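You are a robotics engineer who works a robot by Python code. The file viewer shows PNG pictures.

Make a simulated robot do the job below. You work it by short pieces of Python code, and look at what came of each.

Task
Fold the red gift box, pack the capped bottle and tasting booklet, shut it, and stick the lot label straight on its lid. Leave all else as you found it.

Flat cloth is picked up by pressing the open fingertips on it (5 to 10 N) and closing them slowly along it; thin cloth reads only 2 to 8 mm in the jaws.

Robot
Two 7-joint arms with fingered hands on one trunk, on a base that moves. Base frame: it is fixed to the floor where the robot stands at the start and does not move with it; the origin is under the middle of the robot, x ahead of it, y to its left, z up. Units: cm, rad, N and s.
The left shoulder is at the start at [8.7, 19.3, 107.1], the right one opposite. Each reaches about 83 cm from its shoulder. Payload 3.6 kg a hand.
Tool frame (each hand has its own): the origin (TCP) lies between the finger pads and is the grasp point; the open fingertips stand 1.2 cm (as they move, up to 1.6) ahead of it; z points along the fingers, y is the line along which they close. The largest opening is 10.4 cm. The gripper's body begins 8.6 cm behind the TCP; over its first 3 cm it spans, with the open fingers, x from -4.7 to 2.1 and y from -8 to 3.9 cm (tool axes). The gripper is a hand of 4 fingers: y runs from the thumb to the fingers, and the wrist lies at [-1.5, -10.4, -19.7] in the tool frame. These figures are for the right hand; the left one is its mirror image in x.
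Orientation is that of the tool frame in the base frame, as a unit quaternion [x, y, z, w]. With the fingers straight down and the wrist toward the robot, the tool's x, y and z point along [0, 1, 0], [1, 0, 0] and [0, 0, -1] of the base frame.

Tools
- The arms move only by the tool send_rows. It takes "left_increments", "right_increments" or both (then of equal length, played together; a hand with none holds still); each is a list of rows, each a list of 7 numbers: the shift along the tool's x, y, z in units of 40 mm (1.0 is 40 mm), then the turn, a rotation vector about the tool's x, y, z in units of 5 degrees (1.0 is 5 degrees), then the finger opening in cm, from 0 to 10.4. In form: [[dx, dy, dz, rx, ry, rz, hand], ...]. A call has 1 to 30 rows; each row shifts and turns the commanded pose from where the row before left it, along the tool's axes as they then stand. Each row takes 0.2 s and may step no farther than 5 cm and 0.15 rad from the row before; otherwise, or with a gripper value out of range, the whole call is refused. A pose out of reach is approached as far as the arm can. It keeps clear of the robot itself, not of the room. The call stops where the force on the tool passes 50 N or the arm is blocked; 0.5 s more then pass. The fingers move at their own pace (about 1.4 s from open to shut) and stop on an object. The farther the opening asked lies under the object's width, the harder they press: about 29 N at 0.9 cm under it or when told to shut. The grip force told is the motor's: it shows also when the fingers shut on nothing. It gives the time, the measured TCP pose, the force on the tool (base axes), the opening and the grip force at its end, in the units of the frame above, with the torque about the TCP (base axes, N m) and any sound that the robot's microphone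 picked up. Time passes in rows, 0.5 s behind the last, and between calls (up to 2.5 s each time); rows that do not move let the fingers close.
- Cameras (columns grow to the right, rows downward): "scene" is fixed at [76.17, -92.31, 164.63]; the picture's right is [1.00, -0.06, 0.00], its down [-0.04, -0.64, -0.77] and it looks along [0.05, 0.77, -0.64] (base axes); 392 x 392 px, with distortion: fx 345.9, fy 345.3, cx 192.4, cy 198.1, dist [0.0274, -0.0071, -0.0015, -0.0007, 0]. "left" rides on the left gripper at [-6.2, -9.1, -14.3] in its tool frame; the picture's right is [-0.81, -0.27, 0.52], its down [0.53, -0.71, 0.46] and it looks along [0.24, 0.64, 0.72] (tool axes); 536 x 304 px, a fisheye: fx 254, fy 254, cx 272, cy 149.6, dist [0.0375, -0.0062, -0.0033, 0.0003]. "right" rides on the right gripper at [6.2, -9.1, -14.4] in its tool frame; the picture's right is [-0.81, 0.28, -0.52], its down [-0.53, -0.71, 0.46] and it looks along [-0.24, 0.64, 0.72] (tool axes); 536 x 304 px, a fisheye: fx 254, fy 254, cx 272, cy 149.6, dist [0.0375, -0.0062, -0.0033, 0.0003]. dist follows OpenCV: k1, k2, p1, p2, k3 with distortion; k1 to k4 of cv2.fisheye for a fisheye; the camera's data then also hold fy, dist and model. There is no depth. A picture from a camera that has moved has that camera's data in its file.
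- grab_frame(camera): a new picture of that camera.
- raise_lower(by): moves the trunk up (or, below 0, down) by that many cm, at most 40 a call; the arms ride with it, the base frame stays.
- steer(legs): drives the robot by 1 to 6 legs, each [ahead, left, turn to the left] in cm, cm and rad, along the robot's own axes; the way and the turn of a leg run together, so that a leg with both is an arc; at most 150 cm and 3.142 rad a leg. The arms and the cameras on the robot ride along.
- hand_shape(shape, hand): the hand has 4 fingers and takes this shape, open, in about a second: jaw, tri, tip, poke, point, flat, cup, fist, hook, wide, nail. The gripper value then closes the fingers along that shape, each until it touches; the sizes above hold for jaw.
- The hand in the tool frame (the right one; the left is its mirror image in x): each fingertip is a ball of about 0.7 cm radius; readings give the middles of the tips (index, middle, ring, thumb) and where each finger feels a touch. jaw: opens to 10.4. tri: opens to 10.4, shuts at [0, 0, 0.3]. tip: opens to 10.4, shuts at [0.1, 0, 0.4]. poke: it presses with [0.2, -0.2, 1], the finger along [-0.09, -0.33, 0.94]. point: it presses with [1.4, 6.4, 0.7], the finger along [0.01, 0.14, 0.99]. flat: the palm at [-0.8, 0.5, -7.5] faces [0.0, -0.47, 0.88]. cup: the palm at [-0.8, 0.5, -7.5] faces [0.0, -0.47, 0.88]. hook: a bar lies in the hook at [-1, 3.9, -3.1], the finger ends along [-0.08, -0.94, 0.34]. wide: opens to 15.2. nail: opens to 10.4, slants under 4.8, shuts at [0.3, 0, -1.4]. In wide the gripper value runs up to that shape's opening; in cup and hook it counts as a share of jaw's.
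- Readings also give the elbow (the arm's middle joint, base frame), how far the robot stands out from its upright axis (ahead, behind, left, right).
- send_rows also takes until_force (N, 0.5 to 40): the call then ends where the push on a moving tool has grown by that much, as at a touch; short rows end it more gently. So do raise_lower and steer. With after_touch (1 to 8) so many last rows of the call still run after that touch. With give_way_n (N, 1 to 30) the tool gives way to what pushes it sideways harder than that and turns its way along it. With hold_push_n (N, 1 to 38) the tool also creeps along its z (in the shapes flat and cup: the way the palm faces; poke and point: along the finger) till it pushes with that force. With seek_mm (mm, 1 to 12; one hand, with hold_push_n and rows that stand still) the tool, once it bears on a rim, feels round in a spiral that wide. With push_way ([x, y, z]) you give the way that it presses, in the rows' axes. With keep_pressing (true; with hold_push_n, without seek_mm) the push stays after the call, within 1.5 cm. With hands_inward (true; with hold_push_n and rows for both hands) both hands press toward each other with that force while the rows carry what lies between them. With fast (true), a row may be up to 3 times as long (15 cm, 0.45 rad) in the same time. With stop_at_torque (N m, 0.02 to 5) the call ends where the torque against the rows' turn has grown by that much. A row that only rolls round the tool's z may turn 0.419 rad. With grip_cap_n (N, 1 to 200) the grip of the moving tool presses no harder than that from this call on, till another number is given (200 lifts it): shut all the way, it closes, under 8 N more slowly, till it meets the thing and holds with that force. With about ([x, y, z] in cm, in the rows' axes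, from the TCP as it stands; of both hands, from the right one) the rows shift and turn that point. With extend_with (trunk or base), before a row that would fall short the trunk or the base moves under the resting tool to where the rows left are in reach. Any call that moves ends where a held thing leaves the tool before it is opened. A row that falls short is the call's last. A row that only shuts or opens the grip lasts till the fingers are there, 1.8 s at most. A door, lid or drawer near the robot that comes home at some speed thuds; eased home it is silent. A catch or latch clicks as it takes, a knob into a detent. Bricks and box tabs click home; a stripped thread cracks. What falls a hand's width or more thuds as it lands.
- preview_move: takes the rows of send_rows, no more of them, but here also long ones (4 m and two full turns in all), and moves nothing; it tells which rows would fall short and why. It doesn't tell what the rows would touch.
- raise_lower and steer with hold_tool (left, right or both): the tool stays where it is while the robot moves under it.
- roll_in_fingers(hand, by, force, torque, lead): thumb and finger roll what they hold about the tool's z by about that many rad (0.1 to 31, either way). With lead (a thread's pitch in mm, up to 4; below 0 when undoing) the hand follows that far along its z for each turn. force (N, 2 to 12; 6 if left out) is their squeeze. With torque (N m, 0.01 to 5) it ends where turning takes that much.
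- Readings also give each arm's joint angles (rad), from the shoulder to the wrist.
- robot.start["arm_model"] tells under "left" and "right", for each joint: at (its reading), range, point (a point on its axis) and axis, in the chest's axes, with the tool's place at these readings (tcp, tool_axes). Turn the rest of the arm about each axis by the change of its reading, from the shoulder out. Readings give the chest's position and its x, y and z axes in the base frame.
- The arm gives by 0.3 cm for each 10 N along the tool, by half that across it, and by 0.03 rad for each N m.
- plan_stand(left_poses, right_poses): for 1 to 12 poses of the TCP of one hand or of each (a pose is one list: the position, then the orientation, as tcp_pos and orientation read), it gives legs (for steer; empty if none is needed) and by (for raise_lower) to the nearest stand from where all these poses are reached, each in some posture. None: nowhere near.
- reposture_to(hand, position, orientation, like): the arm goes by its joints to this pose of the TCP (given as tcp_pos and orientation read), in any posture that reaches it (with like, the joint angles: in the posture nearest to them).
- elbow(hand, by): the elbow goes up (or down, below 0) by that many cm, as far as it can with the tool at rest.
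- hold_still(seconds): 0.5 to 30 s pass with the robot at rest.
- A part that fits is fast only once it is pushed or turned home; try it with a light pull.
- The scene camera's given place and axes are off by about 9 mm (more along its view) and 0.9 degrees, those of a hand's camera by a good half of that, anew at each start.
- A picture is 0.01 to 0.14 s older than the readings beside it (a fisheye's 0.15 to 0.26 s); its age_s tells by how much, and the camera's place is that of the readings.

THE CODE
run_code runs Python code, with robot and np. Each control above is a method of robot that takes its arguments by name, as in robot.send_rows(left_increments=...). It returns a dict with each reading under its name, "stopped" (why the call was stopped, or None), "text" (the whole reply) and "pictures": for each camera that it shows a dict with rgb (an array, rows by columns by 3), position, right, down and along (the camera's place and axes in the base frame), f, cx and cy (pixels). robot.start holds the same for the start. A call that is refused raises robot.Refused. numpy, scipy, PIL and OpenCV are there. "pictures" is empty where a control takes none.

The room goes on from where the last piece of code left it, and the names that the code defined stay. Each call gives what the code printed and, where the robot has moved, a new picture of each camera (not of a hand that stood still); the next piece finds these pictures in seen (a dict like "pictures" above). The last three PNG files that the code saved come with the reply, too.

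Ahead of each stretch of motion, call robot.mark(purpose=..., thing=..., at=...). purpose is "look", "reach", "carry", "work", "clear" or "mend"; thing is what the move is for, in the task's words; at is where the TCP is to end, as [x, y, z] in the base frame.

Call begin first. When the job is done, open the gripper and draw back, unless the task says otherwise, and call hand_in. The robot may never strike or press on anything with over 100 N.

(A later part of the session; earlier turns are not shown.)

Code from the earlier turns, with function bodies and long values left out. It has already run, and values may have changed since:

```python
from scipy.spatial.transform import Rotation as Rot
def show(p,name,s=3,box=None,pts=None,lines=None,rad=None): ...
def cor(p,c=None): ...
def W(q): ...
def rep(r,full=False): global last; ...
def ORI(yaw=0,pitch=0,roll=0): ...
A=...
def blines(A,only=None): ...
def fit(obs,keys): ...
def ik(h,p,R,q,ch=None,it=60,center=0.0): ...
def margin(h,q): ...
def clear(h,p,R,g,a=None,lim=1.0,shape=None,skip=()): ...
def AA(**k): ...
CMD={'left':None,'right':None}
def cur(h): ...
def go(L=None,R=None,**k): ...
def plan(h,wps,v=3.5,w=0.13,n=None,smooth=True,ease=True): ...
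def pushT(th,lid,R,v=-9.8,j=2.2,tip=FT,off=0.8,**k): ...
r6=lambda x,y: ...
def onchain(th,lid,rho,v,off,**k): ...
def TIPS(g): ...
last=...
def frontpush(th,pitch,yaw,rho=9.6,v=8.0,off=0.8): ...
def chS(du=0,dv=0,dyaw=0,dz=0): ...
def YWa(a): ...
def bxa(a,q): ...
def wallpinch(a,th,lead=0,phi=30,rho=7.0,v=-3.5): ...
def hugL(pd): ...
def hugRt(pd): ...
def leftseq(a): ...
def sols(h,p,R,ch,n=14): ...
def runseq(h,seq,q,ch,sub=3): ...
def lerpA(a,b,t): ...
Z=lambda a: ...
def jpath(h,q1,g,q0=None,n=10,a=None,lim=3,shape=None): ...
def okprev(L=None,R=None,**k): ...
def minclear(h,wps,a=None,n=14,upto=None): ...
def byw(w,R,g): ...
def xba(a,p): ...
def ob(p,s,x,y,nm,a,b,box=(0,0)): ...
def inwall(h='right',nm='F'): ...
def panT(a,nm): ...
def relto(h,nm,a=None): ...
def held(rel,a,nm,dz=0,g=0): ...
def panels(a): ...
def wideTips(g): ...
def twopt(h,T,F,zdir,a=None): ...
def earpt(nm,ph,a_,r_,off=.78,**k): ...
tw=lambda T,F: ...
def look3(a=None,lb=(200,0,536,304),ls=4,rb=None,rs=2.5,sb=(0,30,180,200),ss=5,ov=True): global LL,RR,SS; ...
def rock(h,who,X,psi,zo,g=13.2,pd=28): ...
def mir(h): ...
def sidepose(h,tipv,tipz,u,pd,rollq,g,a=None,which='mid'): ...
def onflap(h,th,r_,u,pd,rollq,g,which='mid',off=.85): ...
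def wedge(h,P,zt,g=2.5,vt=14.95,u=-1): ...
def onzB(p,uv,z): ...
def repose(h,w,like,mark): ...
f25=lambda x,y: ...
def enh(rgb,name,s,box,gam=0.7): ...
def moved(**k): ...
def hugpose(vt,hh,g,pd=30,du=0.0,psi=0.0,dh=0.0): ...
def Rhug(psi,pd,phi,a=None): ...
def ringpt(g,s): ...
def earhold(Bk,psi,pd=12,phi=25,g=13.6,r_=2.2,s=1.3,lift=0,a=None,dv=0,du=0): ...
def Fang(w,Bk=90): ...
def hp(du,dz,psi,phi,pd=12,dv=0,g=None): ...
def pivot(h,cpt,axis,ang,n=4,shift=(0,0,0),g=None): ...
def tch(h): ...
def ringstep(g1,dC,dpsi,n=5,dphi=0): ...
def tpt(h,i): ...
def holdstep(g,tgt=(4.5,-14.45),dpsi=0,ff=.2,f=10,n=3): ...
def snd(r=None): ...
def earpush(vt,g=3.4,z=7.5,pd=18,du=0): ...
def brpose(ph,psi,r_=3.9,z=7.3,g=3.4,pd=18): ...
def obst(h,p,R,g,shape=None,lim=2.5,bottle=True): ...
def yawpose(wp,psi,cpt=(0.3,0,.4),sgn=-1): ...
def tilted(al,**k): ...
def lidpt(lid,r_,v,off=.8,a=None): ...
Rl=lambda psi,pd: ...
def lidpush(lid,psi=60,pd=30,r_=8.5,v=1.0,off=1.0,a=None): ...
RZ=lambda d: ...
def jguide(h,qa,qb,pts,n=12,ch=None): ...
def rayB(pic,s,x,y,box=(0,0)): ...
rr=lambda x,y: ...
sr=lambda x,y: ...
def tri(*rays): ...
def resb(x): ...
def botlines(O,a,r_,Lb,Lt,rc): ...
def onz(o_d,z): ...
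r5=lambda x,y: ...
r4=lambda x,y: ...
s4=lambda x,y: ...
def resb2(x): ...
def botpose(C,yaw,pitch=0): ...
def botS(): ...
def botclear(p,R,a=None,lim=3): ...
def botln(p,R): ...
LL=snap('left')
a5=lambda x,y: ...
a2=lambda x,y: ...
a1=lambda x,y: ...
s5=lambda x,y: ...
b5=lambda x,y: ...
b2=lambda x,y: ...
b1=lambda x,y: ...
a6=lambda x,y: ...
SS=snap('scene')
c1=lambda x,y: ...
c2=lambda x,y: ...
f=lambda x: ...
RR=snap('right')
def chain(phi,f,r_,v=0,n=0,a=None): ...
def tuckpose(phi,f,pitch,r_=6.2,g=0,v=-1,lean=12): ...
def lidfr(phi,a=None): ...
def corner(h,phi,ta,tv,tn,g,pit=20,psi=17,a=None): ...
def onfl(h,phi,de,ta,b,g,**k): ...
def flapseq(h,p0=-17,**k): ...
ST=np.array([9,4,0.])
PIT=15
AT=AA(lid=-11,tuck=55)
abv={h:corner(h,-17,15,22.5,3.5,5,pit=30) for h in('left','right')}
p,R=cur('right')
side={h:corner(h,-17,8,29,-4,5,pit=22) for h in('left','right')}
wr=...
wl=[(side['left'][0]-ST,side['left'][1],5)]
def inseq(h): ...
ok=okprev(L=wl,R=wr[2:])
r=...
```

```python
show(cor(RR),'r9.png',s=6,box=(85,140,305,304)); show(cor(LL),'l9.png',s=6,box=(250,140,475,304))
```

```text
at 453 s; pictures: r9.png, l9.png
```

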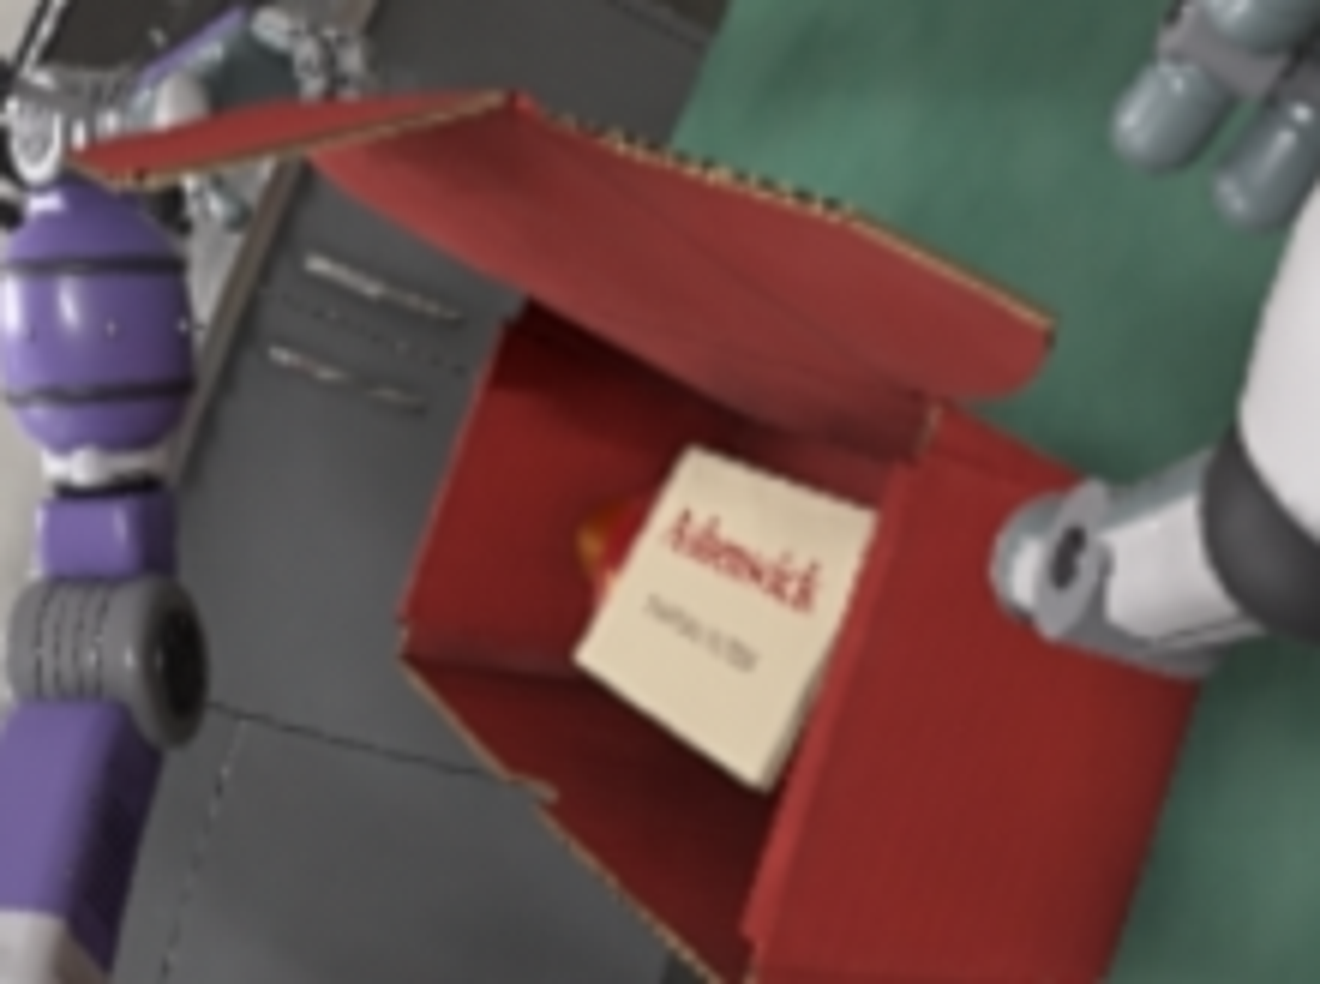

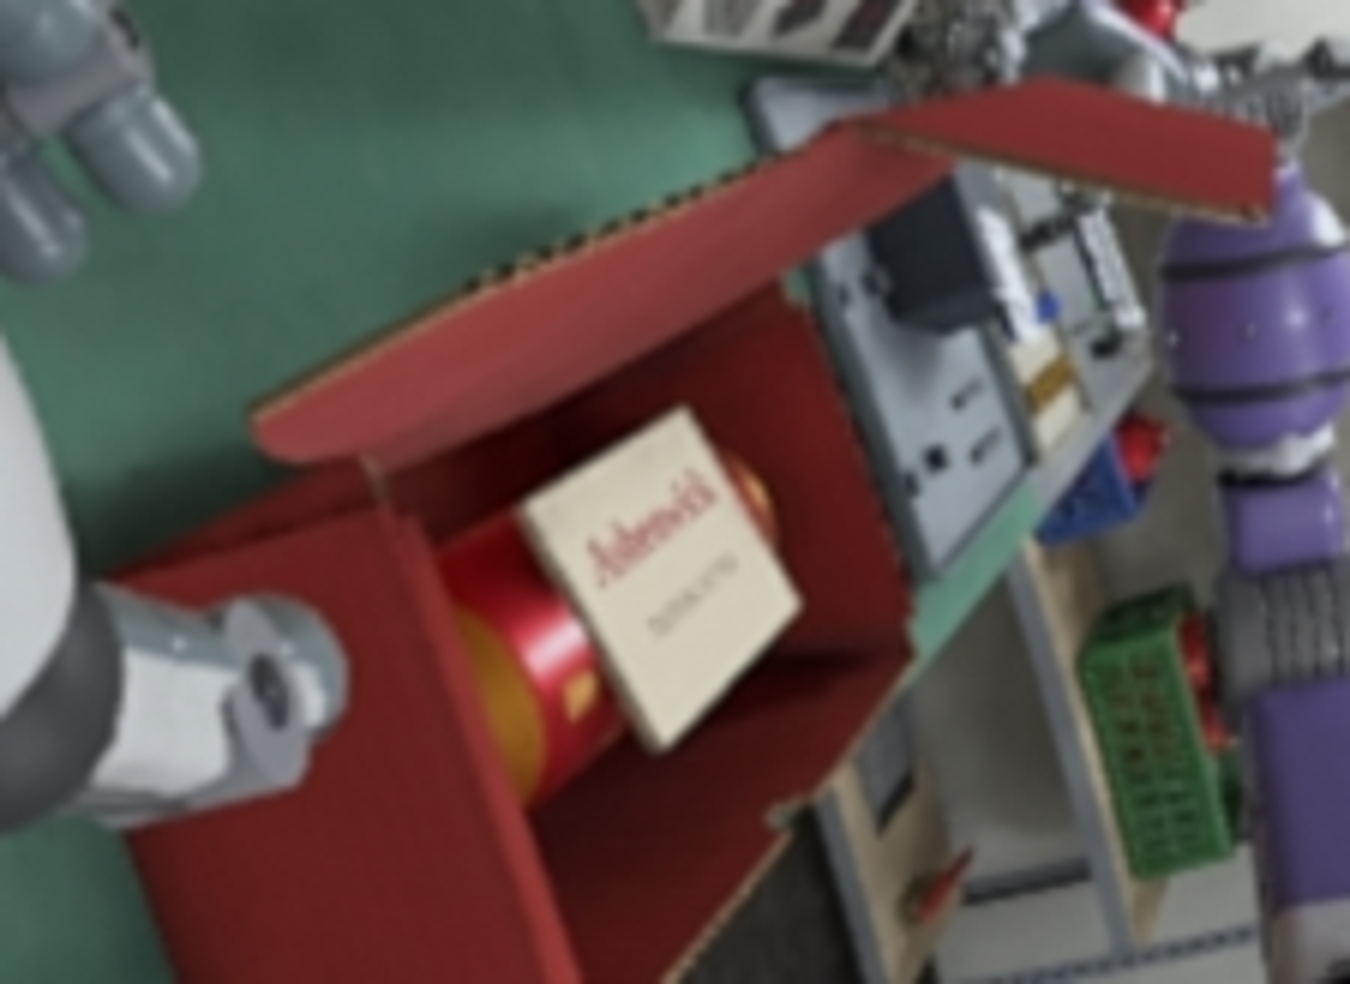

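```python
br,bl=(85,140),(250,140)
obs=[ob(RR,6,515,95,'lid',-13.18,11.9,br),ob(RR,6,1055,325,'dR',5.15,10.25,br),ob(RR,6,402,658,'F',13.75,11.35,br),ob(RR,6,940,405,'B',-13.8,11.35,br),ob(RR,6,527,298,'B',13.6,11.35,br),ob(RR,6,122,186,'tuck',-12.3,7.7,br),ob(RR,6,72,160,'tuck',12,7.9,br),ob(RR,6,503,325,'iL',5.95,0,br),ob(RR,6,398,618,'iL',-5.95,0,br),ob(RR,6,742,938,'iR',-5.95,0,br),
ob(LL,6,845,120,'lid',13.18,11.9,bl),ob(LL,6,250,413,'dL',5.15,10.25,bl),ob(LL,6,915,655,'F',-13.75,11.35,bl),ob(LL,6,365,458,'B',13.8,11.35,bl),ob(LL,6,1045,78,'lid',-13.0,11.9,bl),ob(LL,6,1268,216,'tuck',12.3,7.7,bl),ob(LL,6,1275,130,'tuck',-12,7.9,bl),ob(LL,6,415,515,'iL',5.95,0,bl),ob(LL,6,805,302,'iR',5.95,0,bl)]
A.update(lid=-8,tuck=55)
fit(obs,['du','dv','yaw','F','Bk','lid','tuck'])
phi0=A['lid']-(90-A['Bk']); print(phi0)
def inseq(h): return [corner(h,phi0,6,26,1.8,5,pit=PIT+3),corner(h,phi0,5,21.3,2.0,5,pit=PIT)]
def flapseq(h): return [onfl(h,phi0+2,15,4.8,8,5.3,pit=PIT),onfl(h,phi0+5,40,5,7.8,6,pit=PIT),onfl(h,phi0+6,65,6.3,6,6.5,pit=PIT),onfl(h,phi0+5,93,7.5,5,6.2,pit=PIT)]
for h in('left','right'):
    for w,(dp,de) in zip(flapseq(h),((2,15),(5,40),(6,65),(5,93))): print(h,w[0],clear(h,*w,AA(lid=A['lid']+dp,dL=de,dR=de),lim=1.0))
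print(okprev(L=inseq('left')+flapseq('left'),R=inseq('right')+flapseq('right')))
```

```text
{'du': -3.13, 'dv': 5.26, 'yaw': 0.84, 'F': 83.94, 'Bk': 82.41, 'lid': -4.38, 'tuck': 48.83} res [-0.2 -1.   0.1  0.4 -2.1 -1.7 -1.7 -2.2 -1.  -3.3  1.4 -0.8 -2.3 -2.2 -0.3 -0.9  0.1 -0.8 -1.  -0.4  0.1 -0.3  2.3  1.4  1.7  0.5  2.8 -2.2  0.4
  0.7 -0.4  0.5 -0.1  1.4  1.5  0.2  0.2  3. ]
-11.972817904032919
left [  7.11  25.87 100.89] {'dL:thumbtip': 0.0, 'dL:thumb': 0.7}
left [  4.17  24.27 101.56] {'dL:thumbtip': 0.1}
left [  3.81  20.96 102.9 ] {'dL:thumbtip': 0.1}
left [  4.03  18.28 104.11] {'dL:thumbtip': 0.1}
right [  7.71 -15.04 100.89] {'dR:thumbtip': 0.0, 'dR:thumb': 0.7}
right [  4.72 -13.53 101.56] {'dR:thumbtip': 0.1}
right [  4.26 -10.22 102.9 ] {'dR:thumbtip': 0.1}
right [  4.41  -7.55 104.11] {'dR:thumbtip': 0.1}
(True, 9, 'every row is in reach')
at 453 s; pictures: scene
```

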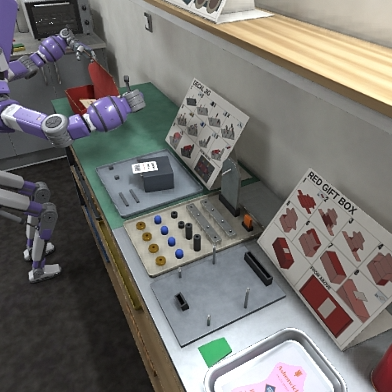

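```python
r=go(L=inseq('left'),R=inseq('right'),v=3,mark=('reach','dust flaps of the lid','R'))
if not r['stopped']:
    r=go(L=[(*w,2) for w in flapseq('left')],R=[(*w,2) for w in flapseq('right')],v=2,mark=('work','fold the dust flaps in','R'),until_force=9)
tch('left');tch('right')
look3(AA(lid=A['lid']+5,dL=93,dR=93),lb=None,ls=2.5)
```

```text
t 454.5 stopped: None
left B [ 10.27  26.09 100.32] z [-0.32 -0.93 -0.2 ] y [ 0.94 -0.28 -0.2 ] F [ 0.14 -0.4   0.5 ] w 4.83 g 0.1 q [1.573, 0.803, -0.466, 1.124, 2.084, -1.389, 0.466]
right B [ 11.   -15.02 100.27] z [-0.34  0.92 -0.2 ] y [ 0.93  0.3  -0.2 ] F [-0.28  0.57 -0.3 ] w 4.93 g 0.0 q [1.852, 0.885, -1.072, 1.096, 2.489, -1.194, 0.302]
  | left joints allow a turn about the tool's z of: [1.047, -1.222]
  | right joints allow a turn about the tool's z of: [1.222, -1.047]
  | stops so far: 1, the hardest at 55 N
t 461.0 stopped: None
left B [  3.91  18.34 104.16] z [-0.3  -0.93 -0.22] y [ 0.95 -0.28 -0.11] F [ 0.54 -0.03  0.5 ] w 6.42 g 0.1 q [1.417, 0.932, -0.442, 1.677, 2.084, -1.075, 0.705]
right B [  4.4   -7.75 104.27] z [-0.33  0.92 -0.22] y [ 0.94  0.31 -0.12] F [ 0.3  -1.25  0.5 ] w 6.24 g 0.0 q [1.824, 1.052, -1.061, 1.648, 2.429, -0.852, 0.503]
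  | left_touch: [-, -, -, [0.01, -4.7, 0.66]]
  | right_touch: [-, -, -, [-0.02, -4.59, 0.55]]
  | left joints allow a turn about the tool's z of: [1.92, -1.92]
  | right joints allow a turn about the tool's z of: [1.92, -1.92]
  | stops so far: 1, the hardest at 55 N
left touch [ 2.56 13.74 19.34]
[[10.8, 11.3, 19.05], [10.79, 11.75, 17.41], [10.8, 12.58, 15.81], [3.42, 13.82, 19.34]]
right touch [  2.82 -13.98  19.5 ]
[[10.9, -11.43, 19.14], [10.9, -11.97, 17.5], [10.85, -12.66, 15.91], [3.59, -14.01, 19.53]]
at 461 s; pictures: scene, right, left, r9.png, l9.png, s9.png
```

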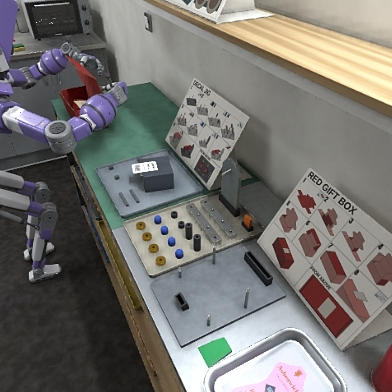

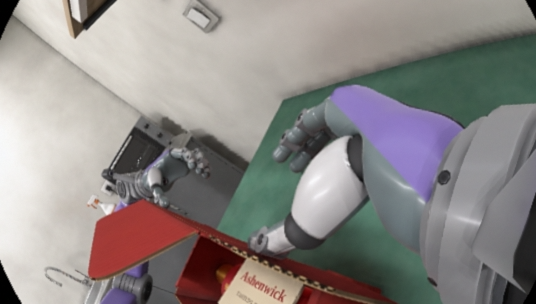

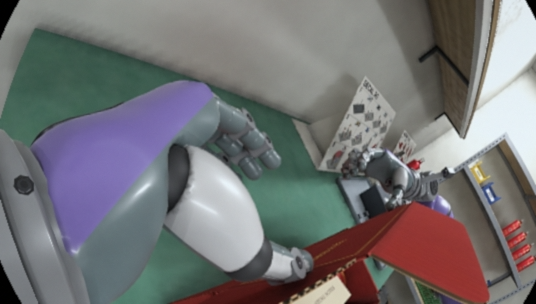

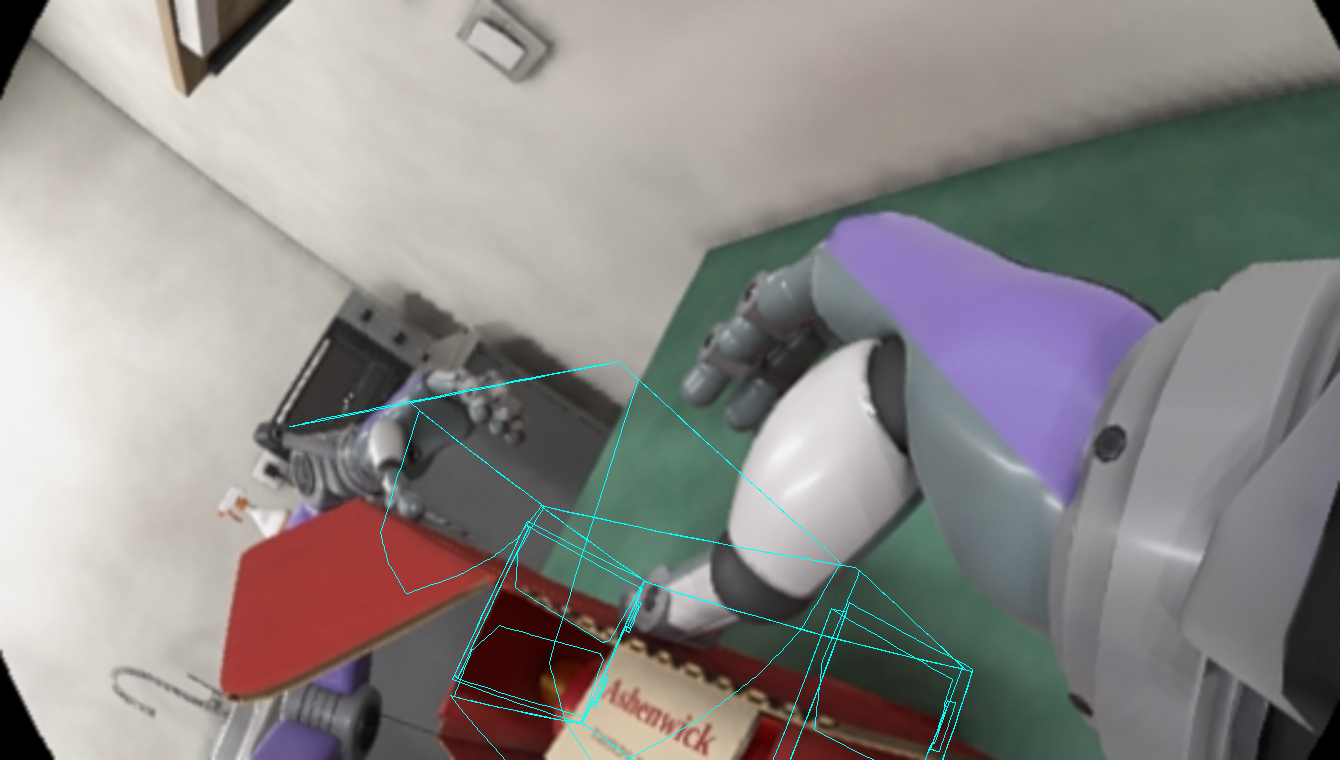

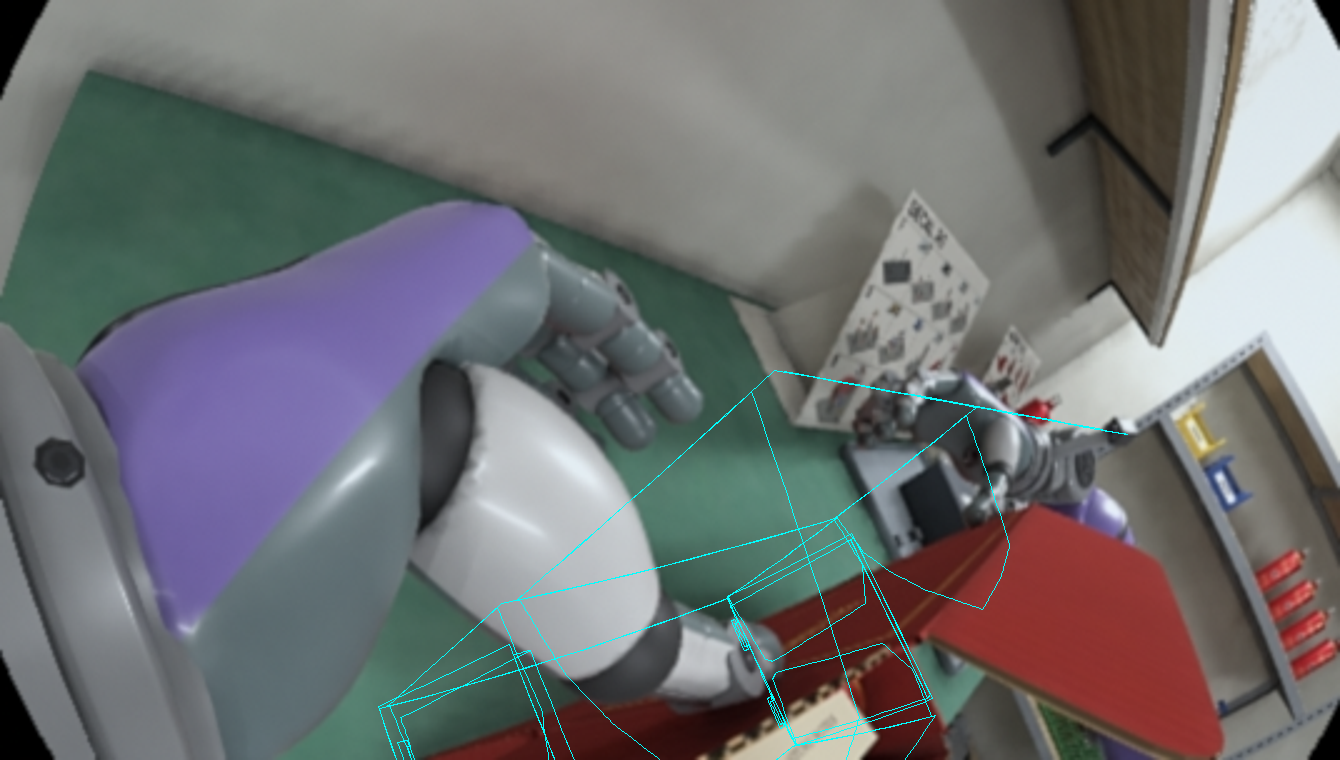

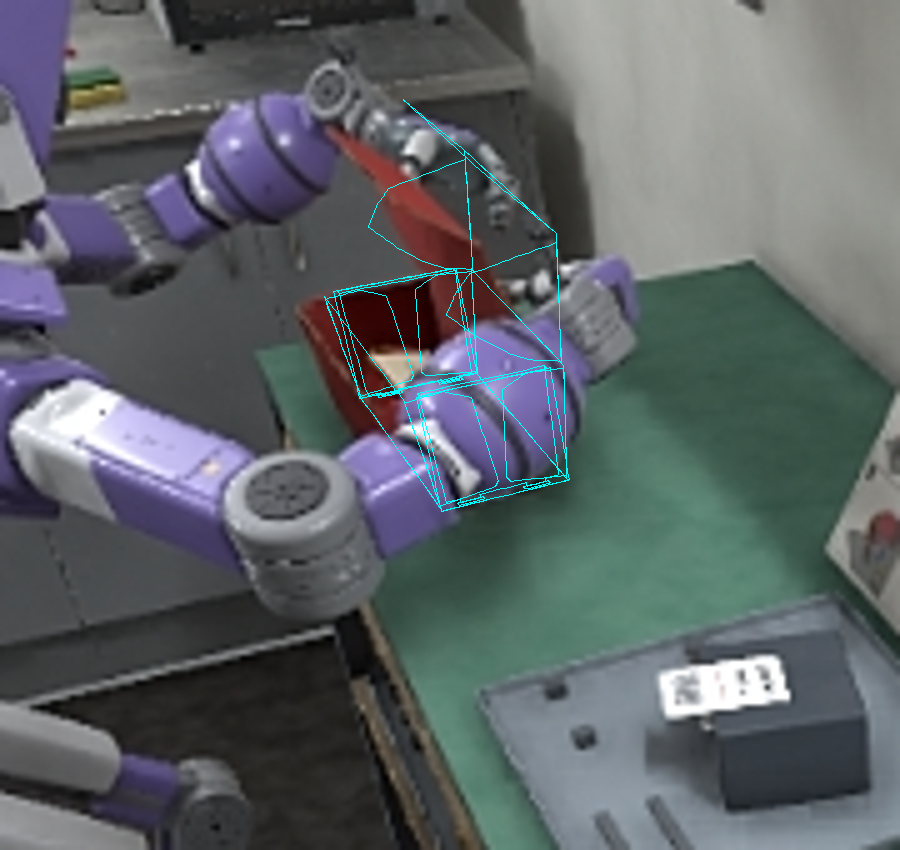

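```python
show(cor(RR),'r9.png',s=4,box=(70,150,420,304)); show(cor(LL),'l9.png',s=4,box=(150,150,500,304)); show(cor(SS),'s9.png',s=11,box=(45,35,140,135))
```

```text
at 461 s; pictures: r9.png, l9.png, s9.png
```

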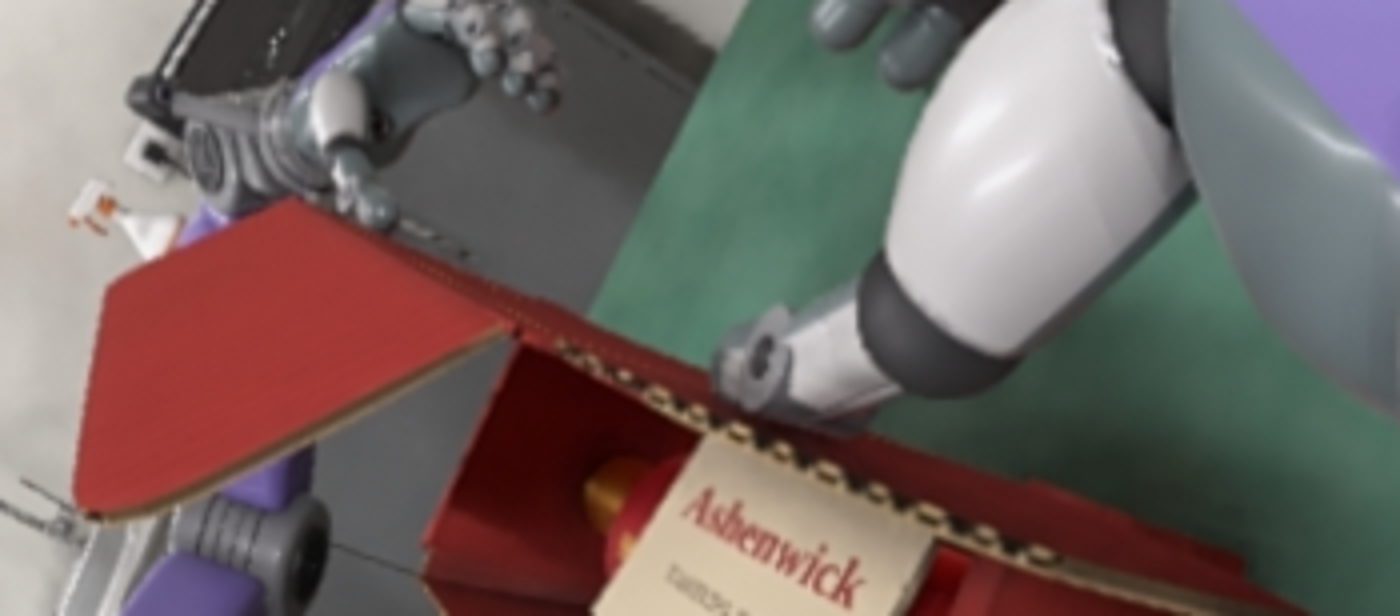

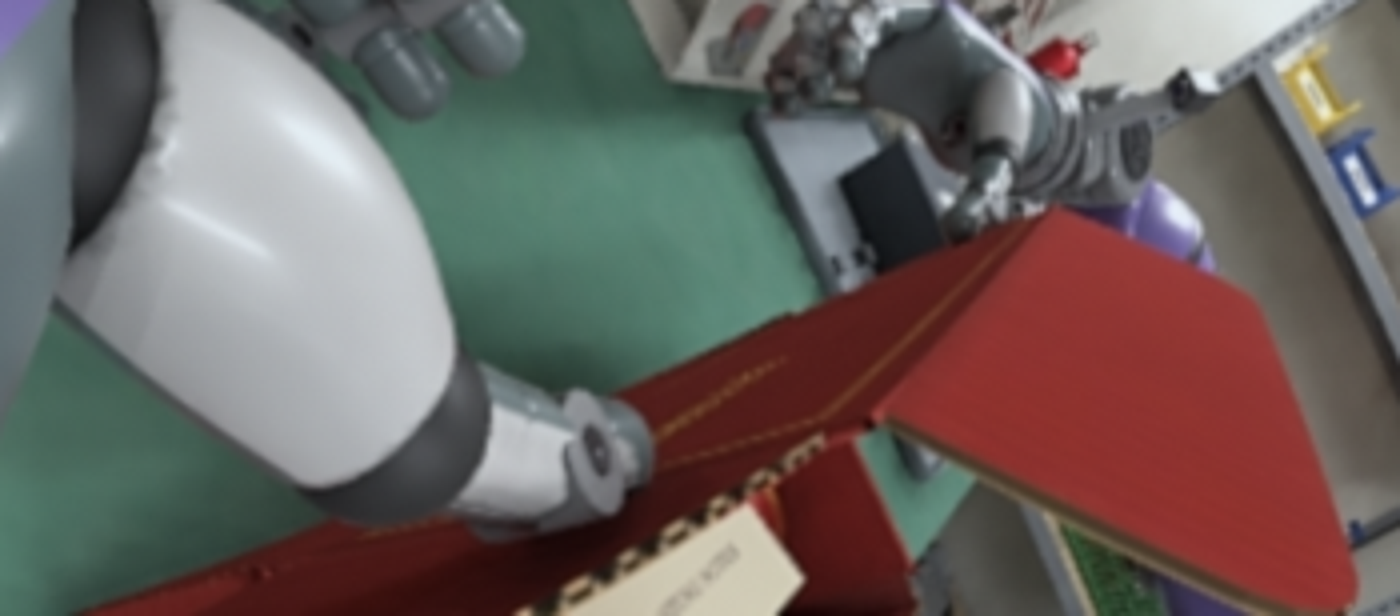

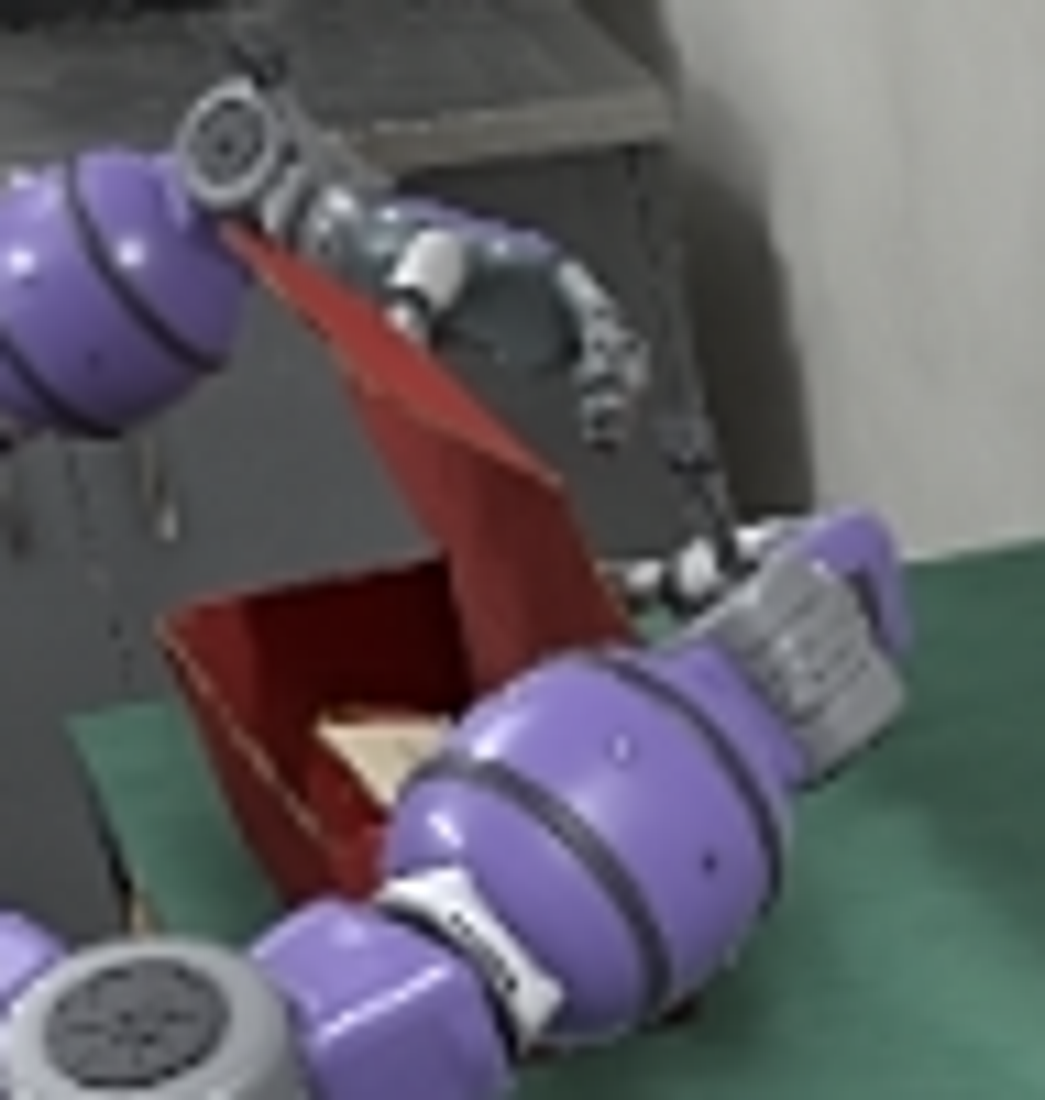

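```python
br,bl,bs=(70,150),(150,150),(45,35)
obs=[ob(RR,4,515,325,'lid',-13.18,11.9,br),ob(RR,4,295,197,'lid',13.0,11.9,br),ob(RR,4,85,515,'tuck',-12.3,7.7,br),ob(RR,4,106,290,'tuck',12,7.9,br),ob(RR,4,422,580,'F',13.75,11.35,br),ob(RR,4,423,543,'iL',-5.95,0,br),ob(RR,4,1030,480,'B',-13.8,11.35,br),
ob(LL,4,875,415,'lid',13.18,11.9,bl),ob(LL,4,1058,207,'lid',-13.0,11.9,bl),ob(LL,4,1255,295,'tuck',-12,7.9,bl),ob(LL,4,793,312,'B',-13.8,11.35,bl),ob(LL,4,915,570,'iR',-5.95,0,bl),
ob(SS,11,158,622,'F',13.75,11.35,bs),ob(SS,11,562,487,'lid',-13.18,11.9,bs),ob(SS,11,447,558,'iL',5.95,0,bs),ob(SS,11,340,870,'F',-13.75,11.35,bs)]
A.update(du=-6,lid=15,tuck=49)
fit(obs,['du','dv','yaw','F','Bk','lid','tuck'])
A['dL']=A['dR']=5
ln=blines(A); show(cor(RR),'r9.png',s=2.5,lines=ln); show(cor(LL),'l9.png',s=2.5,lines=ln); show(cor(SS),'s9.png',s=11,box=(45,35,140,135),lines=ln)
```

```text
{'du': -5.9, 'dv': 5.07, 'yaw': 1.5, 'F': 83.18, 'Bk': 90.26, 'lid': 4.39, 'tuck': 46.12} res [ 4.6  0.7 -0.8 -0.6 -0.5  3.2  0.1 -3.3 -1.7 -0.7  1.   0.9 -0.3  0.  -0.8  0.8 -1.7 -1.3 -1.9 -2.6 -1.3  0.7 -0.9 -0.2 -0.6 -0.8  0.9 -0.1 -0.1
 -0.4 -1.3 -2.5]
at 461 s; pictures: r9.png, l9.png, s9.png
```

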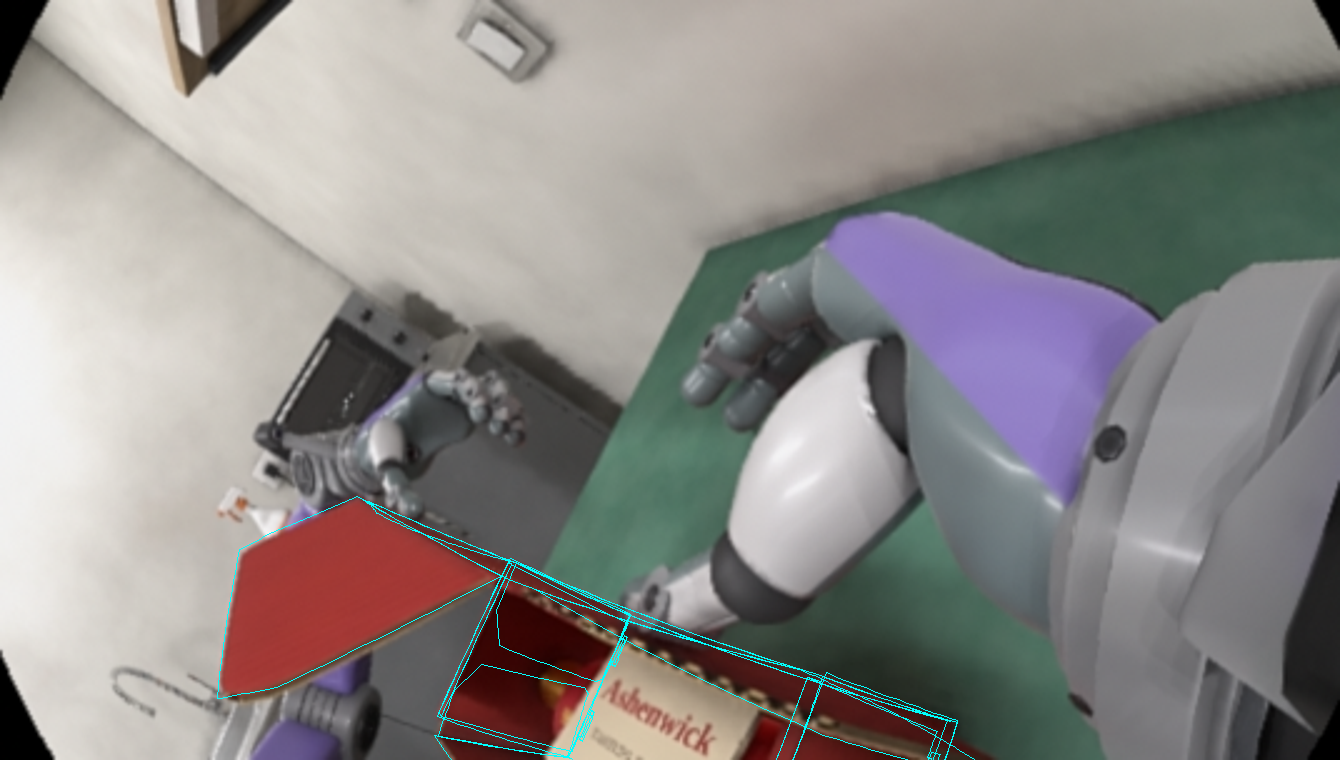

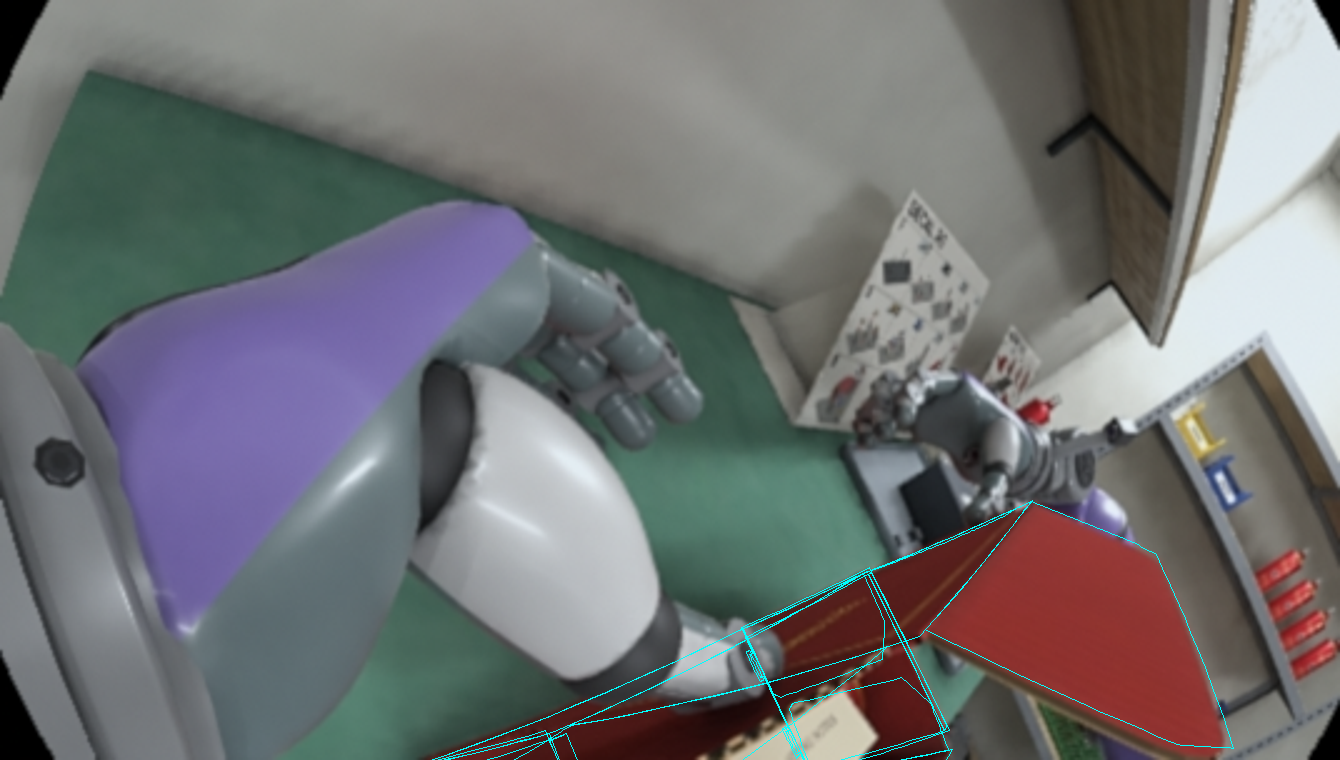

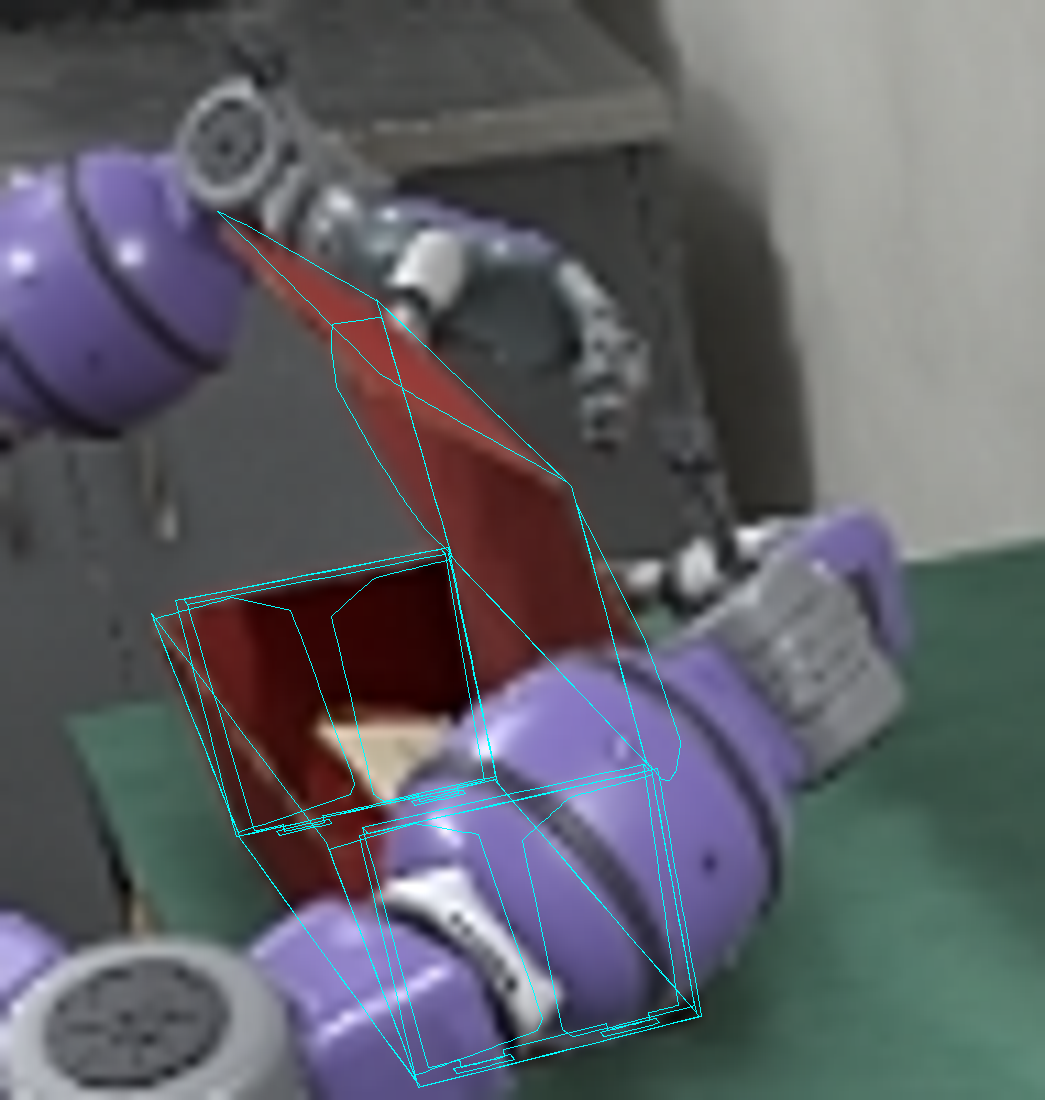

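```python
wp={}
for h in('left','right'):
    p,R=cur(h); s=1 if h=='left' else -1; V=YWa(A).apply([0,s,0]); U=YWa(A).apply([1,0,0])
    Rn=corner(h,0,6,27,0,4.5,pit=18,psi=-5)[1]
    wp[h]=[(p+2.6*U+1.5*V,R,6.0),(p+3.2*U+8*V-[0,0,.6],R,5),(p+3*U+14.5*V-[0,0,1.2],Rn,4.5)]
ok=okprev(L=wp['left'],R=wp['right']); print(ok)
if ok[0]:
    r=go(L=wp['left'],R=wp['right'],v=3.5,mark=('mend','dust flaps of the lid','R'))
    robot.mark(purpose='mend',thing='dust flaps of the lid',at=[round(float(x),1) for x in W(cur('right')[0]-[8,0,0])])
    r=rep(robot.steer(legs=[[-8,0,0]])); CMD['left']=CMD['right']=None
look3(A,lb=None,ls=2.5)
```

```text
(True, 8, 'every row is in reach')
t 463.0 stopped: None
left B [  6.47  32.96 103.1 ] z [ 0.11 -0.94 -0.31] y [ 0.99  0.11 -0.01] F [ 0.62  0.37 -0.1 ] w 4.67 g 0.1 q [1.098, 1.225, -0.192, 1.658, 2.121, -0.86, 0.571]
right B [  7.72 -22.21 102.96] z [ 0.06  0.95 -0.3 ] y [ 1.   -0.06 -0.  ] F [-0.71 -0.33 -0.5 ] w 4.69 g 0.0 q [1.682, 1.314, -0.965, 1.609, 2.454, -0.702, 0.351]
  | left joints allow a turn about the tool's z of: [1.745, -1.92]
  | right joints allow a turn about the tool's z of: [2.094, -1.745]
  | stops so far: 1, the hardest at 55 N
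t 464.5 stopped: None
left B [ -1.4   32.82 103.  ] z [ 0.11 -0.94 -0.31] y [ 0.99  0.11 -0.01] F [ 0.08  0.18 -0.7 ] w 4.67 g 0.0 q [1.093, 1.223, -0.188, 1.66, 2.122, -0.857, 0.565]
right B [ -0.23 -22.12 103.05] z [ 0.06  0.95 -0.3 ] y [ 1.   -0.06  0.  ] F [0.62 0.15 0.3 ] w 4.69 g 0.0 q [1.684, 1.314, -0.965, 1.611, 2.454, -0.703, 0.353]
  | stops so far: 1, the hardest at 55 N
at 465 s; pictures: scene, right, left, r9.png, l9.png, s9.png
```

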